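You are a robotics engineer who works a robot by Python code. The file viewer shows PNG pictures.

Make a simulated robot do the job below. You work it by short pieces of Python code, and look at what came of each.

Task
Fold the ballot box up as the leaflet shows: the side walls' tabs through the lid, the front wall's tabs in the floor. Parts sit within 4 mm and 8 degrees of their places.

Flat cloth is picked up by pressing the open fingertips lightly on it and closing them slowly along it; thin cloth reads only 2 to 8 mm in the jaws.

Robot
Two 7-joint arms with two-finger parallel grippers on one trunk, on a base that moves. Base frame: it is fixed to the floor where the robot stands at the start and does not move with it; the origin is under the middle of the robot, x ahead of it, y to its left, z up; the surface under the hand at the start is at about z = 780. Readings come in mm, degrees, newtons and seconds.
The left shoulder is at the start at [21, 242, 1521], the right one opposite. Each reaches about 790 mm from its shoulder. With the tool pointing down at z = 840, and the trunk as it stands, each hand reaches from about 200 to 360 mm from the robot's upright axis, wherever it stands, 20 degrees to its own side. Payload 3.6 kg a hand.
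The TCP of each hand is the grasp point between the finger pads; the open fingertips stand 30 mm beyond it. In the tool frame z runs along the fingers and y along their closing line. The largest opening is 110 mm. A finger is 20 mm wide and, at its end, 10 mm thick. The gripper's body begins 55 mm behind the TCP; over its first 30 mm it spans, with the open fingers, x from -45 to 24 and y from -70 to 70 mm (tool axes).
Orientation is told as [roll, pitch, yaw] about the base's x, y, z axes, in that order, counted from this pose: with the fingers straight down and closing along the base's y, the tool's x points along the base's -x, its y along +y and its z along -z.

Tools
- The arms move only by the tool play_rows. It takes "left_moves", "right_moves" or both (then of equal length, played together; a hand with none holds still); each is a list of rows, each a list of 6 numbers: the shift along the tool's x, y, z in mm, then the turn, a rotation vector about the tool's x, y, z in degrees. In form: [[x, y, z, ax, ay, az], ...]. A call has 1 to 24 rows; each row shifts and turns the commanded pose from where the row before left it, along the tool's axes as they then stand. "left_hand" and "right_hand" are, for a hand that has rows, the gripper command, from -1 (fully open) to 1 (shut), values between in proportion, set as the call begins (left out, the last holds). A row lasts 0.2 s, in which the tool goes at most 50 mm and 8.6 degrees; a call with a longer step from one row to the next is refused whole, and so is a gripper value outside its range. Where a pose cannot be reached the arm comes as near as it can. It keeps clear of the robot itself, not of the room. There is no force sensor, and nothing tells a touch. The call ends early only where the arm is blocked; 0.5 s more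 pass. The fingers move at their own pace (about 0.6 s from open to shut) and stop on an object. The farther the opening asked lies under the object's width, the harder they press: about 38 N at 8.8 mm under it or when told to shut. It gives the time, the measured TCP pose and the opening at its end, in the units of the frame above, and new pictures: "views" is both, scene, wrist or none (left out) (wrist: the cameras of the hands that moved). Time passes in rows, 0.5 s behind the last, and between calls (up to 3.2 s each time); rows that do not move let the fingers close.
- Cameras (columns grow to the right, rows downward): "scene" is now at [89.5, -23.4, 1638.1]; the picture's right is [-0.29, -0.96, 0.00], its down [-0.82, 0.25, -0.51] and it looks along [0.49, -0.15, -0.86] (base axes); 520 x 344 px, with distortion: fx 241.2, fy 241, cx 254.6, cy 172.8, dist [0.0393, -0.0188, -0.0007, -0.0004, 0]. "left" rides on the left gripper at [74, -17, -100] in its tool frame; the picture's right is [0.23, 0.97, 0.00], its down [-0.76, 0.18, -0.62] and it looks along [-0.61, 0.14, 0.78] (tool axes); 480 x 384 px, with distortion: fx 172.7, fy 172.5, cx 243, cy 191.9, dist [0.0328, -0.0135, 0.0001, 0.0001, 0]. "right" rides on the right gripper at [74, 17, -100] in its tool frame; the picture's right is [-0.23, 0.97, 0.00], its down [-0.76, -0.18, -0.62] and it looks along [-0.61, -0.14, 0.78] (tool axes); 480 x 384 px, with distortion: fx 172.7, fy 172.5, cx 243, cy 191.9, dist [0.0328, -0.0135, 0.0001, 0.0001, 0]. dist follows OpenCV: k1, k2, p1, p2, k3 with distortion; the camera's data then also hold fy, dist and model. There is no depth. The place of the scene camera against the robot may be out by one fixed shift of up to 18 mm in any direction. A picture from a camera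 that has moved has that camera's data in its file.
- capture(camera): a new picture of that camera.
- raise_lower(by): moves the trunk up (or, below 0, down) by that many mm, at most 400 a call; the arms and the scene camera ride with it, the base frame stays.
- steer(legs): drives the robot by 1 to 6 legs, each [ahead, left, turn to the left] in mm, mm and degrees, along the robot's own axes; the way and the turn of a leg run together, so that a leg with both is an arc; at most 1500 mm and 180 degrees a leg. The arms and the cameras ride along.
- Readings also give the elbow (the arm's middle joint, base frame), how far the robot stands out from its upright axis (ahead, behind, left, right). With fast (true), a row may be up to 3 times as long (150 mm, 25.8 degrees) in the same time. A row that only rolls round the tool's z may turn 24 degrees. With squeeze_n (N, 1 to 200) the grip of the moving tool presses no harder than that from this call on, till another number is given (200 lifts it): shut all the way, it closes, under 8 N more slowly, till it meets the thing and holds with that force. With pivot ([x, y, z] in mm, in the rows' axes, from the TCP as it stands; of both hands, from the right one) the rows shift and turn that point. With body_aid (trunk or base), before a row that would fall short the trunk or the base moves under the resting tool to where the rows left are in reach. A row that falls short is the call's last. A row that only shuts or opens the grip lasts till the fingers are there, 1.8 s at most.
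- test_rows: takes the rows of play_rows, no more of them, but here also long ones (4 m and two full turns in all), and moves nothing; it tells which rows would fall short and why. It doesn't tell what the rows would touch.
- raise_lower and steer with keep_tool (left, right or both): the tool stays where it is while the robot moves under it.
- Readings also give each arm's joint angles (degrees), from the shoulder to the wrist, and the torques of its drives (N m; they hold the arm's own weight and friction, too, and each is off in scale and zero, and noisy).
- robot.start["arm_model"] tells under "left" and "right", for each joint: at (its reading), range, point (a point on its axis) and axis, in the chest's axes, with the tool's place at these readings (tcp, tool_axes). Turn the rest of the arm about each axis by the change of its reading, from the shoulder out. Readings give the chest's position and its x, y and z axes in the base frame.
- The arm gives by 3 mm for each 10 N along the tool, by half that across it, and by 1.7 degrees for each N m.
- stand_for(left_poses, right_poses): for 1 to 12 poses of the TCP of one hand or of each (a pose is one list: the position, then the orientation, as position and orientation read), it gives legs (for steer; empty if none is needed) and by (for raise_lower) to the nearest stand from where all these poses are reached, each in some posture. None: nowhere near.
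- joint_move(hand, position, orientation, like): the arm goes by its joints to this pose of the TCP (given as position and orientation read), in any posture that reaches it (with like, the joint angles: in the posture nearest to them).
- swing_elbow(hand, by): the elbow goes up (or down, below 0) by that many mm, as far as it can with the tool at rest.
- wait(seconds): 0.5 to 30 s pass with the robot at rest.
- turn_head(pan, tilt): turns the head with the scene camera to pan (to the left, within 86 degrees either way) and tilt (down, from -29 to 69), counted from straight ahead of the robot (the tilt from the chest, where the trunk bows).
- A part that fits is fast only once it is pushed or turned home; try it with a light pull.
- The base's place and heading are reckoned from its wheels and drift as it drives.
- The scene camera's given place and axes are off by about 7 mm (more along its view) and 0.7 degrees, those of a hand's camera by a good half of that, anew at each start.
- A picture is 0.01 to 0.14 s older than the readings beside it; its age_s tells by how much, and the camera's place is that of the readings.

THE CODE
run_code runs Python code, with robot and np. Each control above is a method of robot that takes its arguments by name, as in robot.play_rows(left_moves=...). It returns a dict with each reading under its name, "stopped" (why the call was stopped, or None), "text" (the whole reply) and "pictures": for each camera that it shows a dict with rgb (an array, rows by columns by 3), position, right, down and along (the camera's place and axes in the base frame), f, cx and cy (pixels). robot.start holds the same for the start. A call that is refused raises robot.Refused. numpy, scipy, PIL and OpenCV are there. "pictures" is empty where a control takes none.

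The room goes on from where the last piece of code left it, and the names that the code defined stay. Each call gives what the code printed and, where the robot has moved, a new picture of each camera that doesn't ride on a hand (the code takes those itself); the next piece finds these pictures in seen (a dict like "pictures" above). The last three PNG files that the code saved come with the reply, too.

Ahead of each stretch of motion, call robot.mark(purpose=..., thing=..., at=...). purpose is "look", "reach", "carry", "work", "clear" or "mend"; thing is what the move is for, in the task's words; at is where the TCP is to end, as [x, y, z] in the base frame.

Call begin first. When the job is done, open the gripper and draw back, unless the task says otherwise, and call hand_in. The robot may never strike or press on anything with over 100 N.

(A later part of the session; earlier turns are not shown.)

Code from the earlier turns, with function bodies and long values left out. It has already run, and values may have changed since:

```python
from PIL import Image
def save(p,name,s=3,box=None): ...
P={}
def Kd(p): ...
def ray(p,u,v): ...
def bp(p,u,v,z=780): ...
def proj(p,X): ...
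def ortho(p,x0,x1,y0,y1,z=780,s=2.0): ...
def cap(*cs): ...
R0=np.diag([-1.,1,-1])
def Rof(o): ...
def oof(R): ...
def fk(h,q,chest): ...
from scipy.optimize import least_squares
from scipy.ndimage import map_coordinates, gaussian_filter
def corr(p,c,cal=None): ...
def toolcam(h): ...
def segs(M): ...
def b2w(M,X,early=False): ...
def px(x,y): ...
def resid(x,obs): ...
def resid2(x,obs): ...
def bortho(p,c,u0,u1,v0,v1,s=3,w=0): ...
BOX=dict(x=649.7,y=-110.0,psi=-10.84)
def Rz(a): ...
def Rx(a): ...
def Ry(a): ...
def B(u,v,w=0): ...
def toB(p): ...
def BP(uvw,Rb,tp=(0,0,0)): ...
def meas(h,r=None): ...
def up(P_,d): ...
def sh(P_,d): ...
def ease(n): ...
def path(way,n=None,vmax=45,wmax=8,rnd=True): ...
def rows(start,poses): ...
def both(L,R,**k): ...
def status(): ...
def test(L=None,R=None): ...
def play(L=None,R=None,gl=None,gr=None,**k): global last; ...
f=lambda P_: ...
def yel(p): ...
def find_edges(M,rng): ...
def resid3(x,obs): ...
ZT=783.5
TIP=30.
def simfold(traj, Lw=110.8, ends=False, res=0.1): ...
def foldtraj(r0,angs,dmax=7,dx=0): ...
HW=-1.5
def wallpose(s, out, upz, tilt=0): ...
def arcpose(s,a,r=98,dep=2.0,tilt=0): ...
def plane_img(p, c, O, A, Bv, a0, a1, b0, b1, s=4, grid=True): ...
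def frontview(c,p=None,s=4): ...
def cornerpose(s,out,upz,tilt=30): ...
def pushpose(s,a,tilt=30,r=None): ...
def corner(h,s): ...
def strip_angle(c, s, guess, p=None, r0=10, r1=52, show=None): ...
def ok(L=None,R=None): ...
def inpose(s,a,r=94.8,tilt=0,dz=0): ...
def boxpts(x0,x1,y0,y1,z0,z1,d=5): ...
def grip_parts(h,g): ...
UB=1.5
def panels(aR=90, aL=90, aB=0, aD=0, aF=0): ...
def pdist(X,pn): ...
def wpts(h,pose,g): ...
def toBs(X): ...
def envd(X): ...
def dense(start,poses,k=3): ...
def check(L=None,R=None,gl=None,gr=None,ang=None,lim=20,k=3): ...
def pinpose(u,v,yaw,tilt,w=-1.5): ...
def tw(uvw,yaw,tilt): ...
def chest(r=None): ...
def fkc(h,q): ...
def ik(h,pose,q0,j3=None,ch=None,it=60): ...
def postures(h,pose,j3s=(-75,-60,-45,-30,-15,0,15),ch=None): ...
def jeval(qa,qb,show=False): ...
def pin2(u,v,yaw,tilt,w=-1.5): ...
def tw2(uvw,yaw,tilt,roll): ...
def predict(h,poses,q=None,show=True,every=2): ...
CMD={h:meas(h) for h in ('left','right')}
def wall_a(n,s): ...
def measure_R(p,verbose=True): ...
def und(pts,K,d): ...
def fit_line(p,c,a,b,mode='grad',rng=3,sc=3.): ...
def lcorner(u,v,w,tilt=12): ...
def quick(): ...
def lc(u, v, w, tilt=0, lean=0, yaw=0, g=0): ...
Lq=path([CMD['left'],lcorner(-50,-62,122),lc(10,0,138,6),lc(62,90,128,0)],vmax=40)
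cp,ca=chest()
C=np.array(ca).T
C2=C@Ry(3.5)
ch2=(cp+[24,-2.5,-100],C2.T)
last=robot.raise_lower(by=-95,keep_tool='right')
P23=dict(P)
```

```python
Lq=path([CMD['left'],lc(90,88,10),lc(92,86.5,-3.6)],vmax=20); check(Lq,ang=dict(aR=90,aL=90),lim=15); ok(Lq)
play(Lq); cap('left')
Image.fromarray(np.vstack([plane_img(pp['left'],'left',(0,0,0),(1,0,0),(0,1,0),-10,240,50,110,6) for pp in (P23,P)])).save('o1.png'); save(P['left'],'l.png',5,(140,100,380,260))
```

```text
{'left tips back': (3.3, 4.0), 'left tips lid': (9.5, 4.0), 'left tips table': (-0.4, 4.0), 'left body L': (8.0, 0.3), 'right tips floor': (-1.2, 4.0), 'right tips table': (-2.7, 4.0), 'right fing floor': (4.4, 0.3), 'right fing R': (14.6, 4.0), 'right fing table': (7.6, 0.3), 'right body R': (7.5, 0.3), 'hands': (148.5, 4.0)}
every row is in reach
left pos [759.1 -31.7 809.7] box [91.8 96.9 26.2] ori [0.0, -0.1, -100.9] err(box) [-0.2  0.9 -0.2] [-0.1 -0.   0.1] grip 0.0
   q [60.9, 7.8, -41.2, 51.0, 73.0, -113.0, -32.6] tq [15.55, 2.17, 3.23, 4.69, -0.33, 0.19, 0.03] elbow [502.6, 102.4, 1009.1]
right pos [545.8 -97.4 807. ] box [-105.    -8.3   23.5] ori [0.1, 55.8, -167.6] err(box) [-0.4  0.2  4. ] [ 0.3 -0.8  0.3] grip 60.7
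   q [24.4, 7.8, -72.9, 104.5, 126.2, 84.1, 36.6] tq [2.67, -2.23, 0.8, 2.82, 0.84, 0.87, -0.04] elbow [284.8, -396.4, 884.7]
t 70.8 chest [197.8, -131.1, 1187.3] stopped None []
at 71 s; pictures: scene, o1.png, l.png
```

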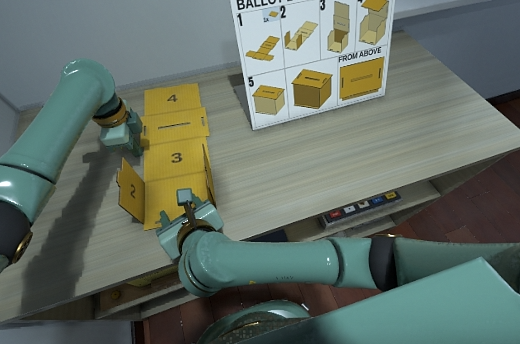

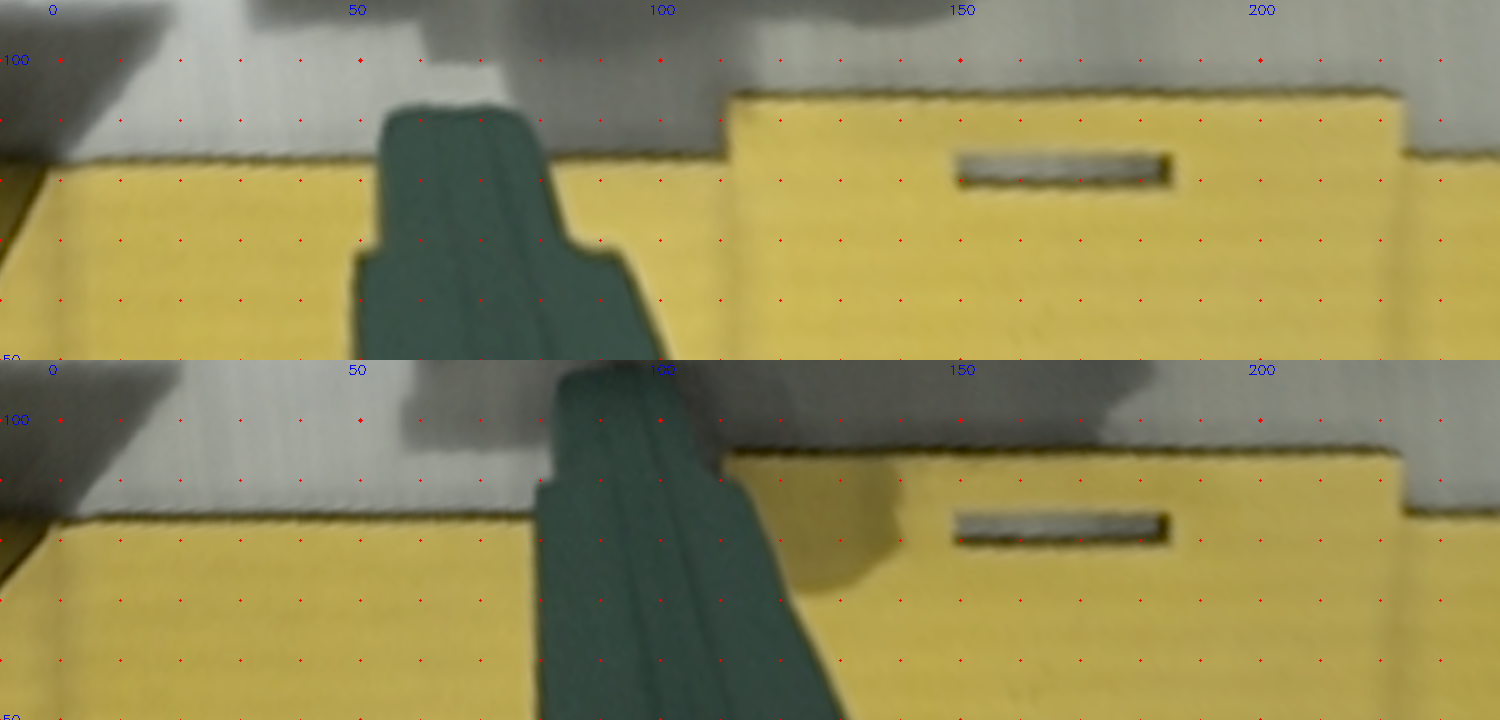

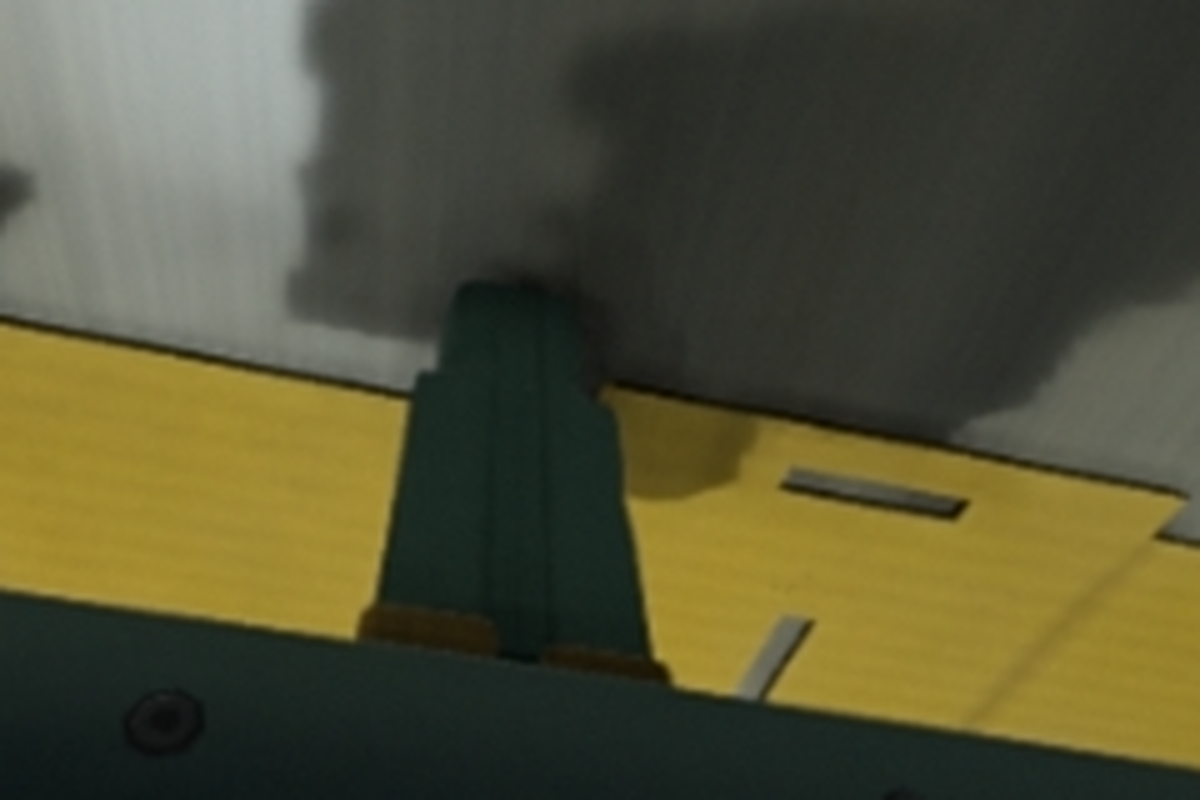

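```python
def edgepose(a,v,r=90.5,dep=2.0,lean=0):
    a_=np.radians(a); return BP((UB+r*np.cos(a_),v,HW+r*np.sin(a_)),Ry(-lean)@Rz(-90)@R0,(-9.5,0,TIP-dep))
ee=ease(6)
Lq=[edgepose(0,82,dep=2.3),edgepose(0,78.5,dep=2.3),edgepose(0,77,dep=2.0),edgepose(0,76.8,dep=1.8)]+[edgepose(31*e,76.5-1.5*e,lean=8*e,dep=1.8) for e in ee]
pr=predict('left',Lq,every=5); ok(Lq); check(Lq,ang=lambda i:dict(aR=90,aL=90,aB=31*np.interp(i,4+np.arange(7),np.r_[0,ee])),lim=15)
robot.mark(purpose="work",thing="back wall",at=[float(x) for x in Lq[-1][0]])
play(Lq); cap('left','right','scene'); P24=dict(P); save(P['left'],'l.png',3); save(P['right'],'r.png',2)
```

```text
1 [  61.    7.  -41.   51.   73. -113.  -32.] elbow [ 504.  101. 1011.] chest [ 302.  263. -133.]
   6 [  59.    9.  -41.   58.   74. -116.  -28.] elbow [ 500.  108. 1006.] chest [ 298.  270. -140.]
   10 [  55.   14.  -40.   75.   76. -122.  -19.] elbow [487. 136. 991.] chest [ 285.  296. -157.]
every row is in reach
{'left tips back': (-1.5, 7.3), 'left tips lid': (7.9, 10.0), 'left tips table': (-0.6, 1.0), 'left fing back': (7.6, 10.0), 'left fing lid': (7.6, 10.0), 'left body L': (13.2, 10.0), 'right tips floor': (-1.2, 10.0), 'right tips table': (-2.7, 10.0), 'right fing floor': (4.4, 0.3), 'right fing R': (14.6, 10.0), 'right fing table': (7.6, 0.3), 'right body R': (7.5, 0.3), 'hands': (143.2, 10.0)}
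left pos [741.1 -40.5 857.3] box [75.8 84.8 73.8] ori [8.1, 0.1, -100.9] err(box) [0.7 0.3 0.8] [ 0.1 -0.1  0.1] grip 0.0
   q [55.3, 13.5, -40.3, 75.2, 75.9, -122.0, -18.8] tq [15.07, 1.35, 4.34, 4.83, -0.21, 0.1, 0.0] elbow [486.9, 136.7, 992.0]
right pos [547.6 -96.4 807.5] box [-103.5   -7.    24. ] ori [0.1, 55.8, -167.6] err(box) [1.1 1.5 4.5] [ 0.3 -0.8  0.3] grip 60.7
   q [24.4, 7.8, -72.9, 104.5, 126.1, 84.1, 36.5] tq [2.64, -2.03, 0.83, 2.19, 1.01, 0.79, 0.02] elbow [283.5, -397.4, 886.8]
t 73.2 chest [197.1, -129.6, 1186.5] stopped None []
at 73 s; pictures: scene, l.png, r.png
```

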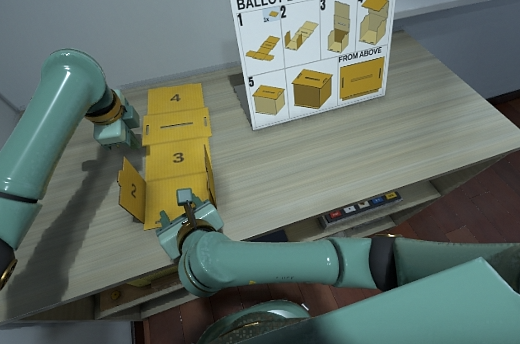

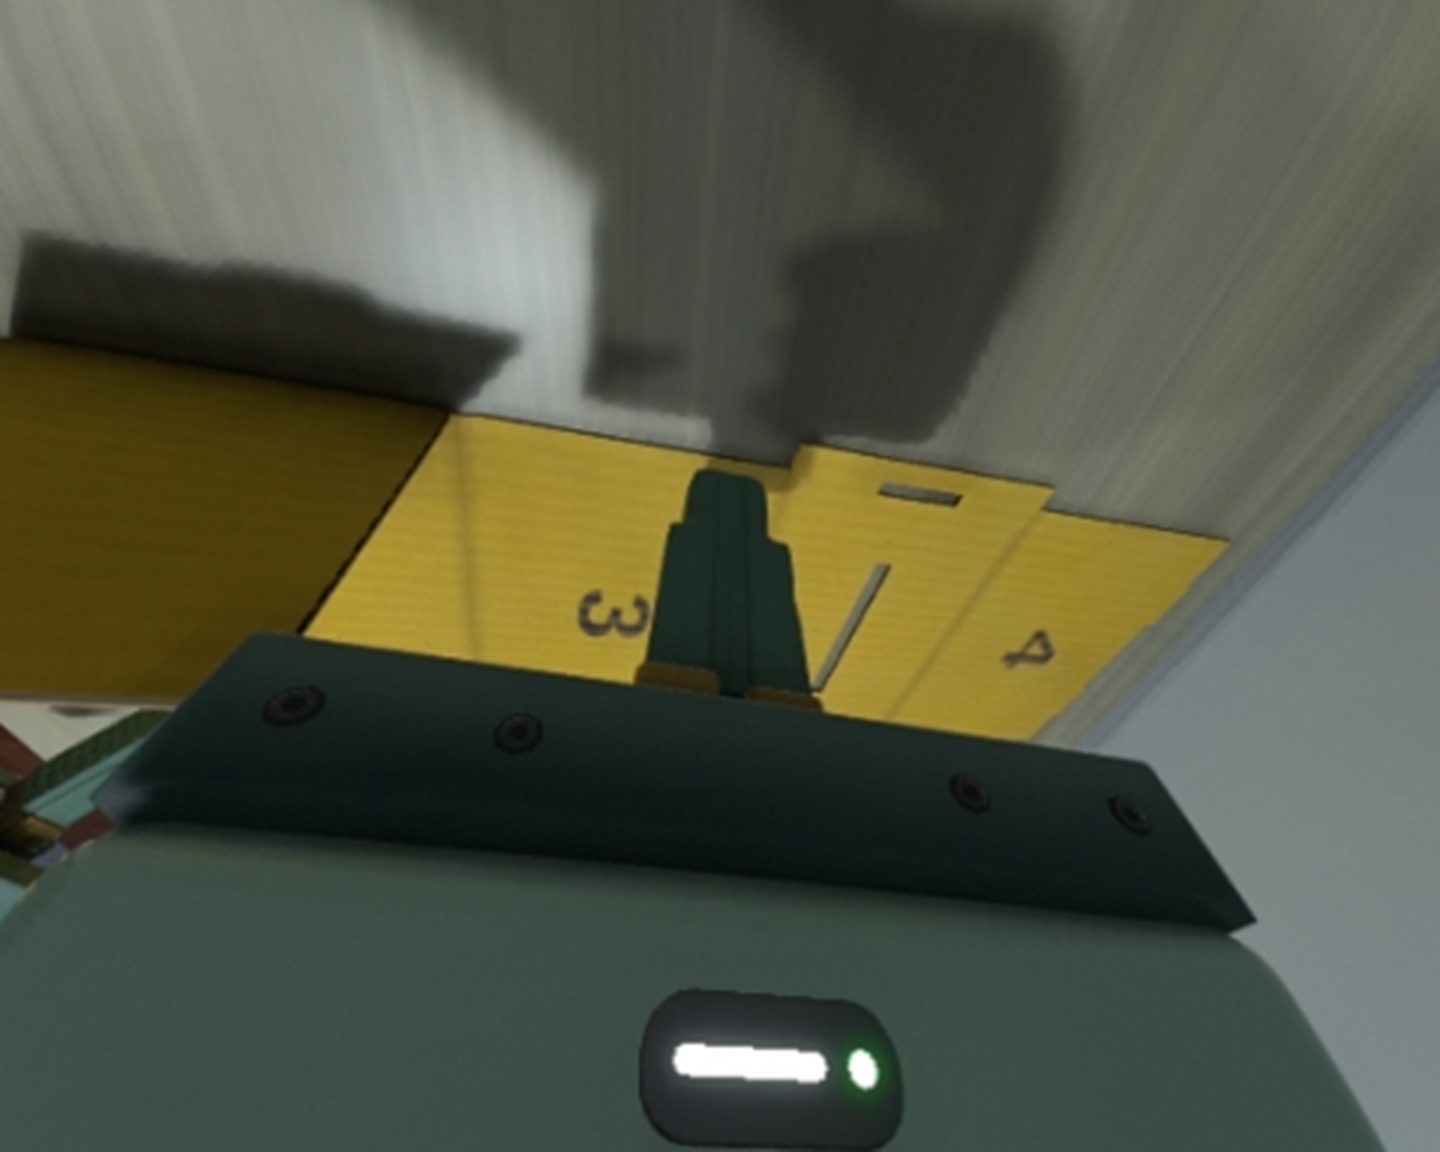

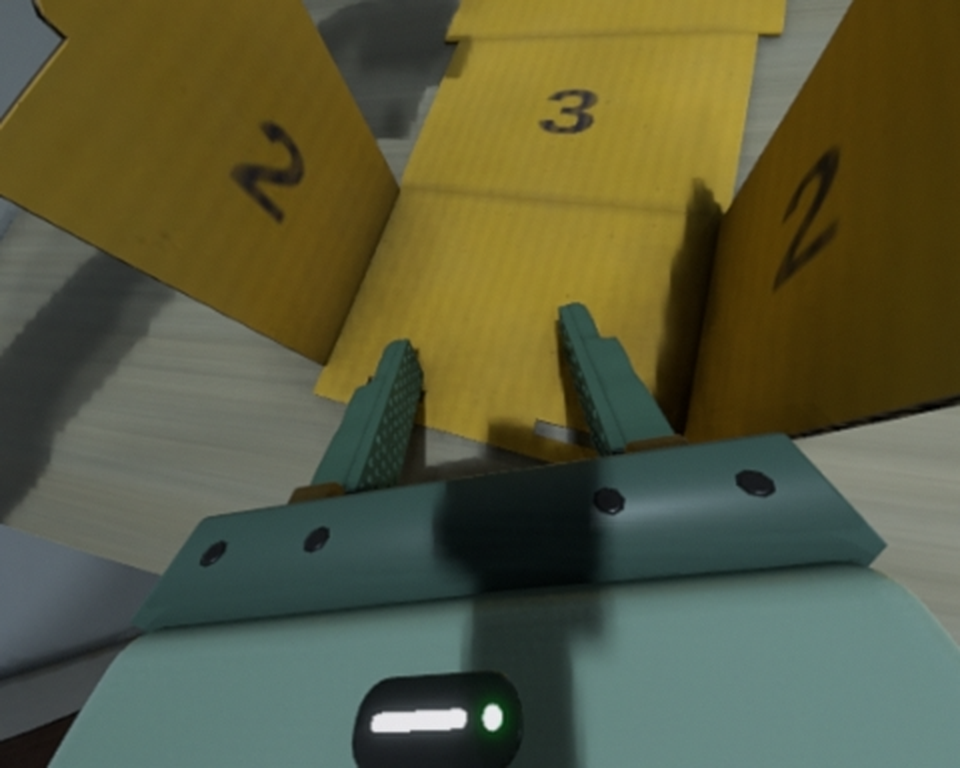

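```python
def flat_fit(p,c,B0,rng=4):
    W,Wl=81.3,92.
    S=[((-121,-78),(-121,78),(-1,0)),((335,-22),(335,22),(1,0))]
    for s in (1,-1): S+=[((6,s*W),(108,s*W),(0,s)),((116,s*Wl),(220,s*Wl),(0,s)),((228,s*W),(332,s*W),(0,s)),((113,s*84),(113,s*90),(-1,0)),((224,s*84),(224,s*90),(1,0))]
    q=corr(p,c); Y=yel(p); f=p['rgb'].astype(float); x=np.array([B0['x'],B0['y'],B0['psi']])
    def w(X,x): X=np.atleast_2d(X); return np.c_[X,np.zeros(len(X))]@Rz(x[2]).T+[x[0],x[1],ZT]
    for r_ in (rng,2,1.5):
        ob=[]
        for a,b,n in S:
            a=np.array(a,float);b=np.array(b,float);L_=np.linalg.norm(b-a)
            for t in np.arange(3,L_,5)/L_:
                X=a+(b-a)*t; uv=proj(q,w([X,X+(b-a)/L_,X+n],x))
                if not(7<uv[0,0]<Y.shape[1]-8 and 7<uv[0,1]<Y.shape[0]-8): continue
                d=uv[1]-uv[0]; d/=np.linalg.norm(d); nn=np.array([-d[1],d[0]]); nn*=np.sign(nn@(uv[2]-uv[0]))
                s=np.arange(-r_-1.5,r_+1.51,.25); pts=(uv[0]+s[:,None]*nn).T[::-1]
                pr=map_coordinates(Y,pts,order=1); hi=pr[:3].mean(); lo=pr[-3:].mean()
                if hi<60 or lo>30 or map_coordinates(f[...,1]-f[...,0],pts[:,-1:],order=1)[0]>10: continue
                k=np.where(pr<(hi+lo)/2)[0][0]
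                if k: ob.append((X,uv[0]+(s[k-1]+.25*(pr[k-1]-(hi+lo)/2)/(pr[k-1]-pr[k]))*nn,nn))
        X,U,N=[np.array([o[j] for o in ob]) for j in range(3)]
        sol=least_squares(lambda x:((proj(q,w(X,x))-U)*N).sum(1),x,loss='soft_l1',f_scale=.3); x=sol.x
    return x.round(2),len(ob),round(float(np.median(abs(sol.fun))),2)
for pp in (P23,P24): print([flat_fit(pp[c],c,BOX) for c in ('scene','right')])
```

```text
[(array([ 650.12, -109.65,  -10.72]), 139, 0.09), (array([ 646.3 , -108.06,  -10.84]), 51, 0.34)]
[(array([ 649.08, -112.32,  -12.12]), 136, 0.11), (array([ 645.  , -110.96,  -12.03]), 49, 0.21)]
at 73 s; pictures: none, as the robot has not moved
```

```python
BOX.update(x=649.4,y=-112.1,psi=-12.3)
def walls_R(p,B0=None):
    x=flat_fit(p,'right',B0 or dict(x=BOX['x']-4.3,y=BOX['y']+1.2,psi=BOX['psi']+.2))[0]; q=corr(p,'right'); out=[]
    for s in (1,-1):
        X=np.array([[-.8,s*78.6,w] for w in np.arange(8,108,1.)])@Rz(x[2]).T+[x[0],x[1],ZT]; uv=proj(q,X); uv=uv[uv[:,1]>4]
        n,sd,_=fit_line(p,'right',(uv[0]+.5)*3-.5,(uv[-1]+.5)*3-.5,'yel',5)
        n=Rz(BOX['psi']-x[2])@n; out.append((round(wall_a(n,s),2),sd))
    return x,out
keep=dict(BOX); print(walls_R(P23['right'],dict(x=646,y=-108,psi=-10.8))); print(walls_R(P24['right']))
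Image.fromarray(np.vstack([plane_img(P24[c],c,(0,0,0),(0,-1,0),(1,0,0),-110,100,140,200,7) for c in ('left','scene')])).save('o1.png')
```

```text
(array([ 646.18, -108.05,  -10.82]), [(np.float64(89.86), 0.1), (np.float64(89.91), 0.06)])
(array([ 645.01, -110.95,  -12.03]), [(np.float64(89.87), 0.11), (np.float64(89.89), 0.09)])
at 73 s; pictures: o1.png
```

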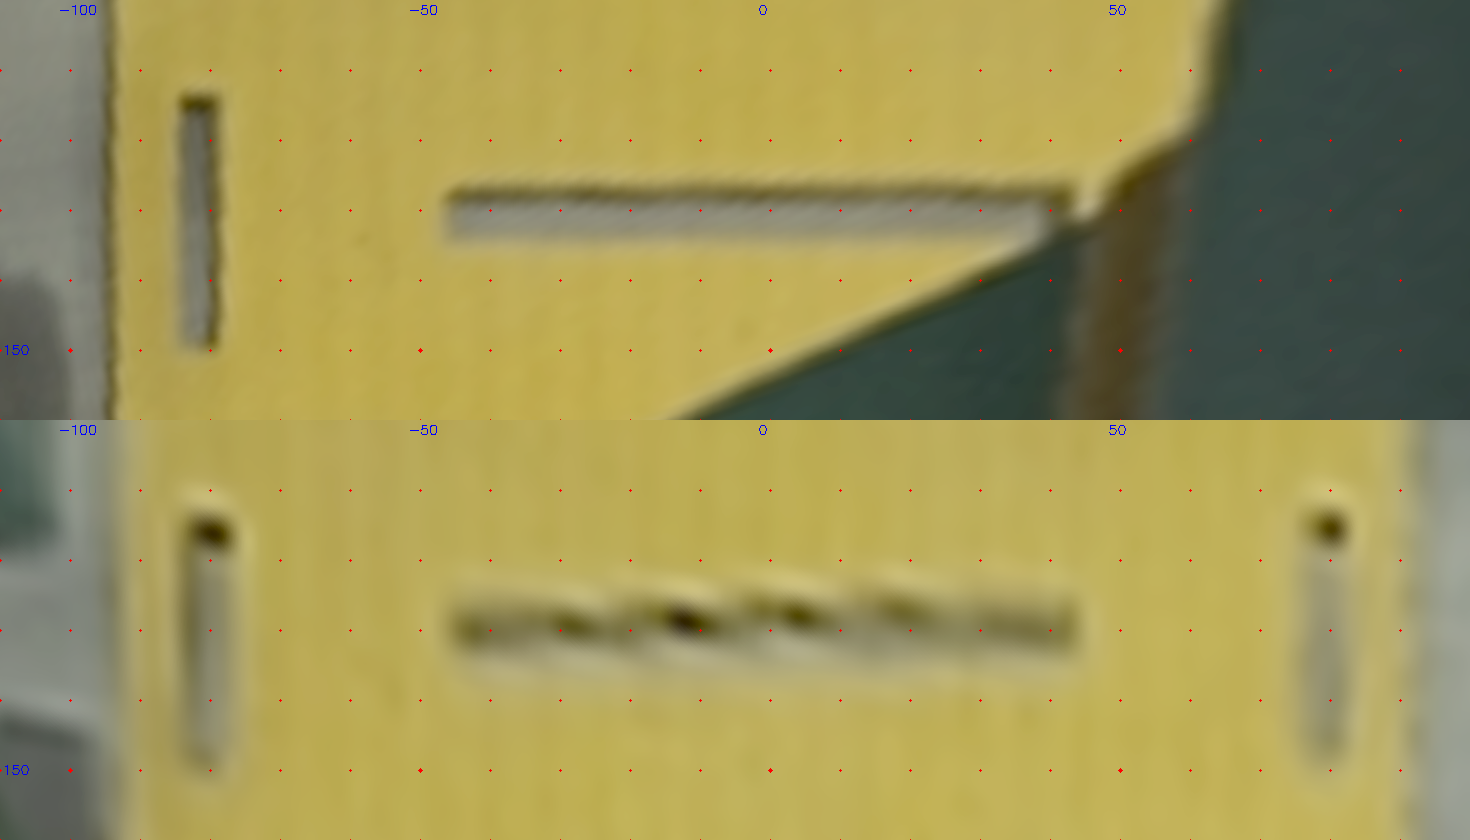

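```python
def slotpose(u,w,lean=35,v=68.8): return BP((u,v,w),Ry(-lean)@Rz(180)@R0,(-9.5,0,TIP))
Lw=[BP((135,78,45),Ry(-18)@Rz(-135)@R0,(0,0,TIP)),slotpose(168,12),slotpose(168.3,3.5)]
Lq=path([CMD['left']]+Lw); pr=predict('left',Lq,every=4); check(Lq,gl=66,ang=dict(aR=90,aL=90),lim=25); ok(Lq)
robot.mark(purpose="mend",thing="back wall",at=[float(x) for x in slotpose(168.3,-3)[0]])
play(Lq,gl=64); cap('left'); P25=dict(P)
save(P['left'],'l.png',6,(150,110,340,250))
Image.fromarray(plane_img(P['left'],'left',(0,0,0),(0,-1,0),(1,0,0),-120,-10,140,200,12)).save('o1.png')
```

```text
1 [  56.   13.  -41.   74.   75. -121.  -23.] elbow [489. 135. 992.] chest [ 287.  294. -154.]
   5 [  60.   13.  -46.   69.   68. -107.  -57.] elbow [ 499.  129. 1006.] chest [ 296.  290. -139.]
   9 [ 61.  13. -53.  66.  59. -91. -90.] elbow [ 502.  130. 1010.] chest [ 299.  291. -134.]
   13 [  61.   15.  -61.   65.   49.  -72. -118.] elbow [ 500.  139. 1009.] chest [ 296.  300. -136.]
   14 [  61.   15.  -62.   63.   48.  -69. -120.] elbow [ 499.  137. 1007.] chest [ 295.  298. -138.]
{'left tips lid': (3.2, 14.0), 'left tips table': (6.4, 14.0), 'left fing L': (14.9, 0.3), 'left fing lid': (18.0, 14.0), 'left fing table': (21.2, 14.0), 'left body L': (12.7, 0.3), 'right tips floor': (-1.2, 14.0), 'right tips table': (-2.7, 14.0), 'right fing floor': (4.4, 0.3), 'right fing R': (14.1, 0.3), 'right fing table': (7.6, 0.3), 'right body R': (6.5, 0.3), 'right body table': (16.6, 14.0), 'hands': (134.1, 0.3)}
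every row is in reach
left pos [821.1 -80.  815.5] box [160.9  67.9  32. ] ori [-0.2, 34.7, 167.6] err(box) [ 2.  -0.9 -1.5] [0.2 0.3 0. ] grip 63.8
   q [61.1, 14.9, -62.2, 62.9, 47.9, -69.1, -120.1] tq [16.35, 0.86, 5.15, 3.89, -0.45, 0.29, -0.02] elbow [502.2, 135.3, 1008.7]
right pos [547.6 -96.5 807.5] box [-102.8   -6.4   24. ] ori [0.1, 55.8, -167.6] err(box) [1.1 1.4 4.5] [ 0.3 -0.8  0.3] grip 60.7
   q [24.4, 7.8, -72.9, 104.5, 126.1, 84.1, 36.5] tq [2.63, -1.97, 0.65, 2.35, 1.02, 0.82, 0.02] elbow [283.5, -397.4, 886.8]
t 76.5 chest [197.2, -129.7, 1186.5] stopped None []
at 76 s; pictures: scene, l.png, o1.png
```

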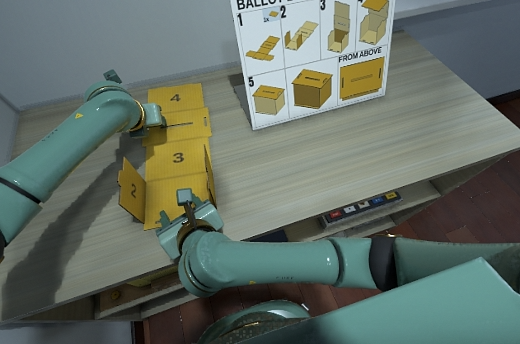

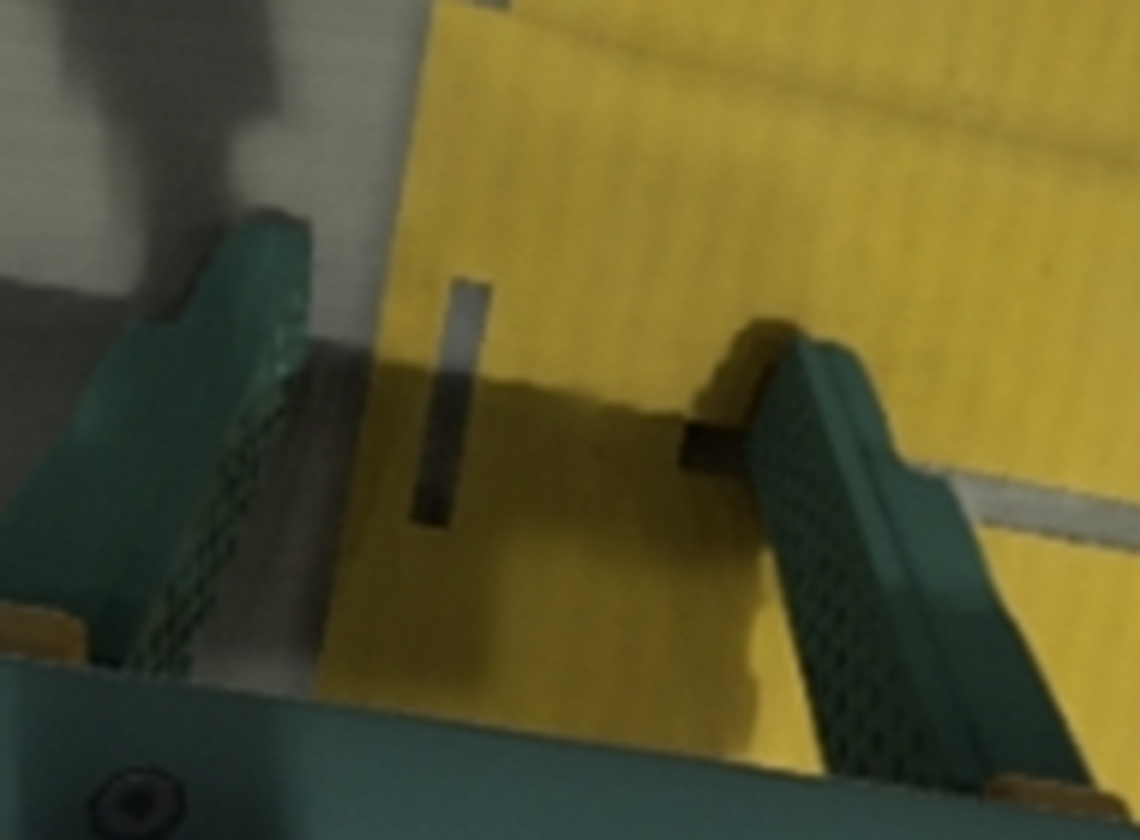

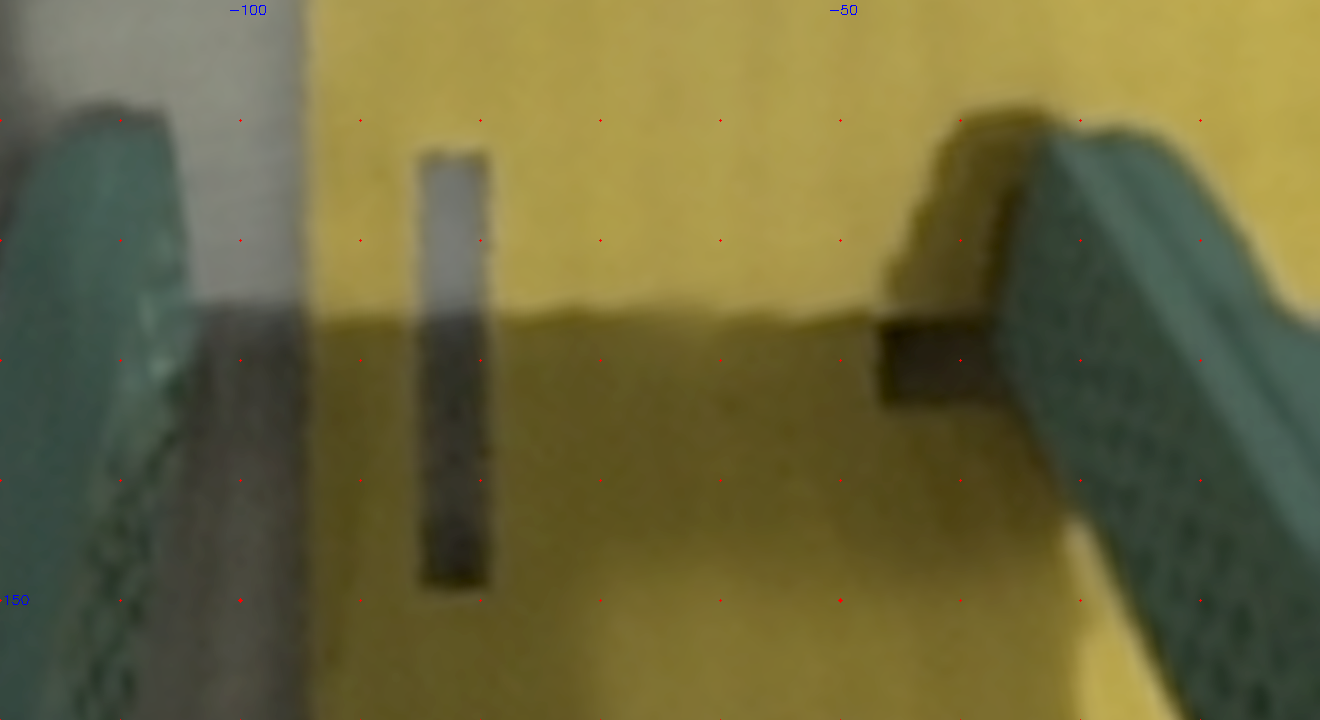

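```python
play([slotpose(167.8,0,v=68.5),slotpose(168.0,-3.4,v=68.5)]); cap('left')
pp,R_=meas('left'); print(toB(pp+R_@[-9.5,0,TIP]))
Image.fromarray(plane_img(P['left'],'left',(0,0,0),(0,-1,0),(1,0,0),-120,-10,140,200,12)).save('o1.png')
```

```text
left pos [820.9 -78.5 809.2] box [160.4  69.4  25.7] ori [-0.1, 34.8, 167.8] err(box) [ 1.8  0.9 -0.9] [0.1 0.2 0.2] grip 63.7
   q [60.7, 14.7, -62.4, 62.3, 47.3, -68.0, -120.2] tq [14.06, 0.17, 4.14, 3.66, -0.27, 0.18, -0.08] elbow [499.7, 135.4, 1007.6]
right pos [547.3 -96.3 807.5] box [-103.1   -6.3   24. ] ori [0.1, 55.8, -167.6] err(box) [0.8 1.6 4.5] [ 0.3 -0.8  0.3] grip 60.7
   q [24.4, 7.8, -72.9, 104.5, 126.2, 84.1, 36.6] tq [2.67, -2.0, 0.75, 2.49, 0.98, 0.71, 0.02] elbow [283.5, -397.4, 886.8]
t 77.1 chest [196.6, -129.4, 1186.6] stopped None []
[169.72585292  69.43206959  -4.35621765]
at 77 s; pictures: scene, o1.png
```

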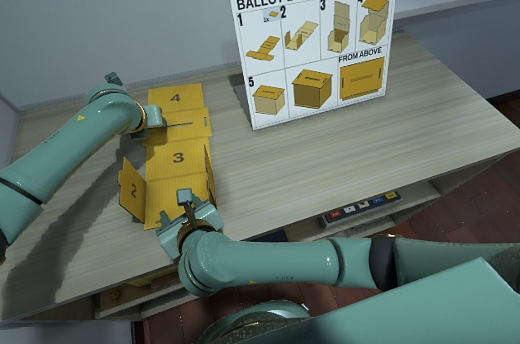

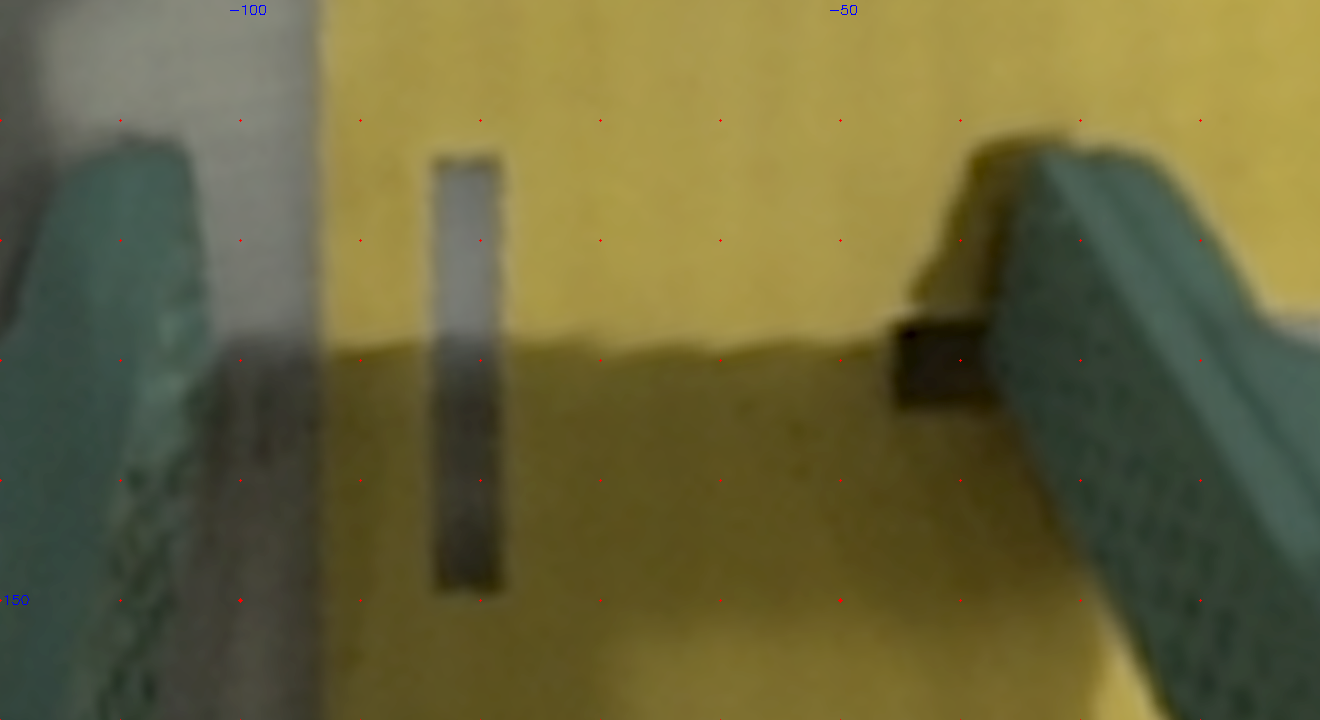

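```python
play([slotpose(167.8,-3.4,v=68.2)],gl=0,squeeze_n=18)
play([CMD['left']]) if last['left_grip_width']>49 else None
cap('left'); Image.fromarray(plane_img(P['left'],'left',(0,0,0),(0,-1,0),(1,0,0),-120,-10,140,200,12)).save('o1.png')
```

```text
left pos [819.2 -78.7 811.2] box [158.8  68.8  27.7] ori [0.0, 35.0, 167.6] err(box) [0.4 0.6 1.1] [-0.  -0.  -0.1] grip 46.0
   q [60.5, 15.0, -62.5, 62.9, 47.1, -67.9, -120.1] tq [13.66, 1.33, 4.41, 3.64, -0.17, 0.11, 0.04] elbow [500.4, 135.8, 1003.4]
right pos [547.4 -96.5 807.5] box [-103.    -6.5   24. ] ori [0.1, 55.8, -167.6] err(box) [0.9 1.4 4.5] [ 0.3 -0.8  0.3] grip 60.7
   q [24.4, 7.8, -72.9, 104.5, 126.1, 84.1, 36.5] tq [2.62, -2.04, 0.8, 2.59, 0.97, 0.85, -0.03] elbow [283.5, -397.4, 886.8]
t 78.6 chest [196.9, -129.7, 1186.5] stopped None []
at 79 s; pictures: scene, o1.png
```

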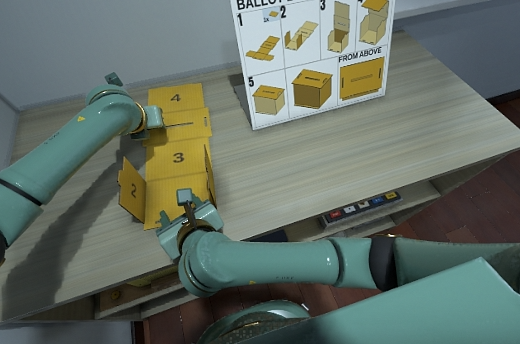

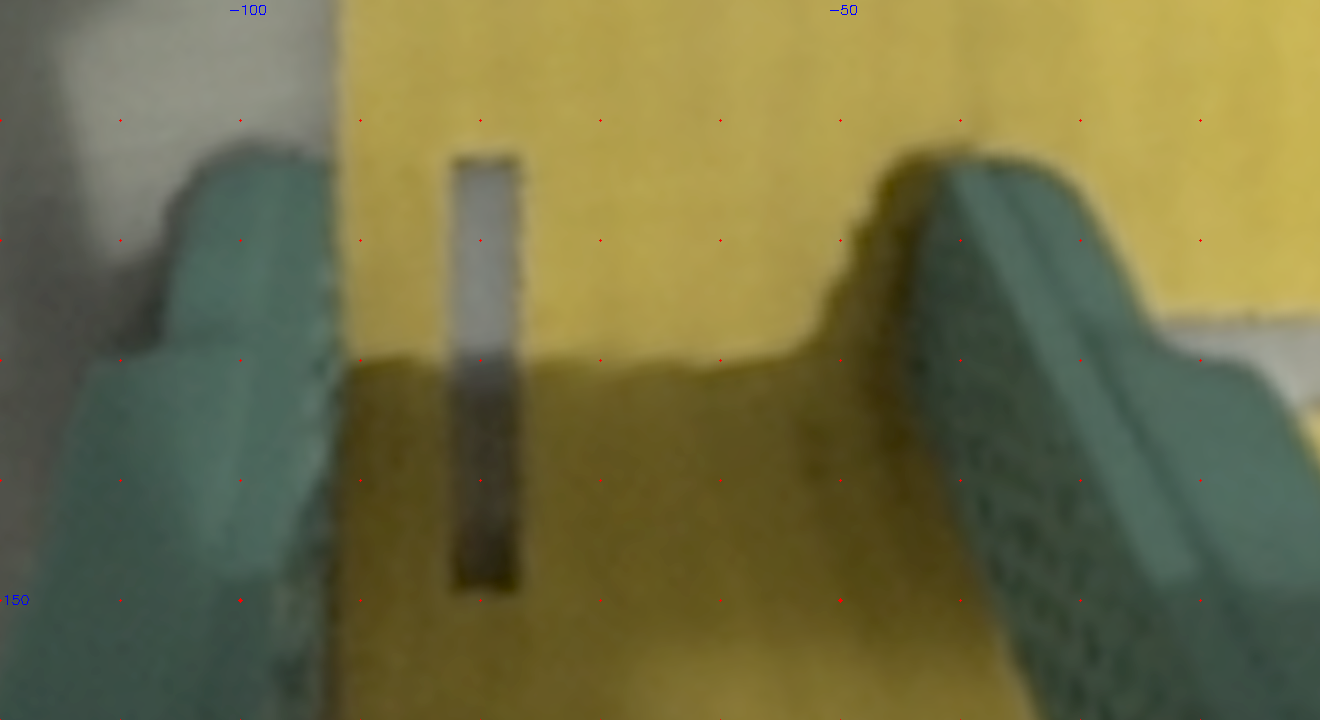

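```python
def rotB(P_,a,O=(UB,0,HW)):
    R_=Rz(BOX['psi'])@Ry(-a)@Rz(BOX['psi']).T; c=B(*O); return (c+R_@(P_[0]-c),R_@P_[1])
g0=slotpose(168.1,-2.6,v=68.4); ee=ease(7)
Lq=[rotB(g0,28*e) for e in ee]
pr=predict('left',Lq,every=3); check(Lq,gl=46,ang=lambda i:dict(aR=90,aL=90,aB=28*np.interp(i,np.arange(8),np.r_[0,ee])),lim=25); ok(Lq); assert max(s[2][1] for s in pr)<222
robot.mark(purpose="work",thing="back wall",at=[float(x) for x in Lq[-1][0]])
play(Lq); cap('left','right','scene'); P26=dict(P); save(P['left'],'l.png',2); save(P['right'],'r.png',2); save(P['scene'],'s.png',5,(60,20,280,260))
```

```text
1 [  60.   16.  -63.   65.   45.  -67. -118.] elbow [ 496.  142. 1004.] chest [ 292.  302. -141.]
   4 [  55.   23.  -62.   82.   27.  -65. -107.] elbow [476. 180. 988.] chest [ 271.  338. -160.]
   7 [ 50.  26. -61.  92.  11. -63. -99.] elbow [456. 201. 974.] chest [ 251.  356. -178.]
{'left tips lid': (-1.5, 0.7), 'left tips table': (1.8, 0.3), 'left fing lid': (11.3, 0.3), 'left fing table': (16.4, 0.3), 'left body L': (24.2, 7.0), 'left wrist L': (11.5, 7.0), 'left wrist Ltab': (3.8, 7.0), 'right tips floor': (-1.2, 7.0), 'right tips table': (-2.7, 7.0), 'right fing floor': (4.4, 0.3), 'right fing R': (14.1, 0.3), 'right fing table': (7.6, 0.3), 'right body R': (6.5, 0.3), 'right body table': (16.6, 7.0), 'hands': (63.7, 7.0)}
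every row is in reach
left pos [788.3 -71.3 879.8] box [127.   69.5  96.3] ori [-0.1, 63.1, 167.8] err(box) [ 0.3  1.1 -1.5] [ 0.  -0.1  0.2] grip 45.7
   q [49.2, 26.2, -60.8, 91.7, 10.7, -63.2, -98.6] tq [13.47, 2.11, 5.9, 5.28, -0.85, 0.22, -0.17] elbow [456.6, 197.9, 973.4]
right pos [547.8 -96.4 807.6] box [-102.6   -6.3   24.1] ori [0.1, 55.8, -167.5] err(box) [1.3 1.6 4.6] [ 0.3 -0.8  0.4] grip 60.7
   q [24.4, 7.8, -72.9, 104.5, 126.1, 84.1, 36.5] tq [2.32, -2.16, 0.59, 1.94, 0.99, 0.93, 0.02] elbow [283.5, -397.4, 886.8]
t 80.4 chest [197.3, -129.5, 1186.4] stopped None []
at 80 s; pictures: scene, l.png, r.png, s.png
```

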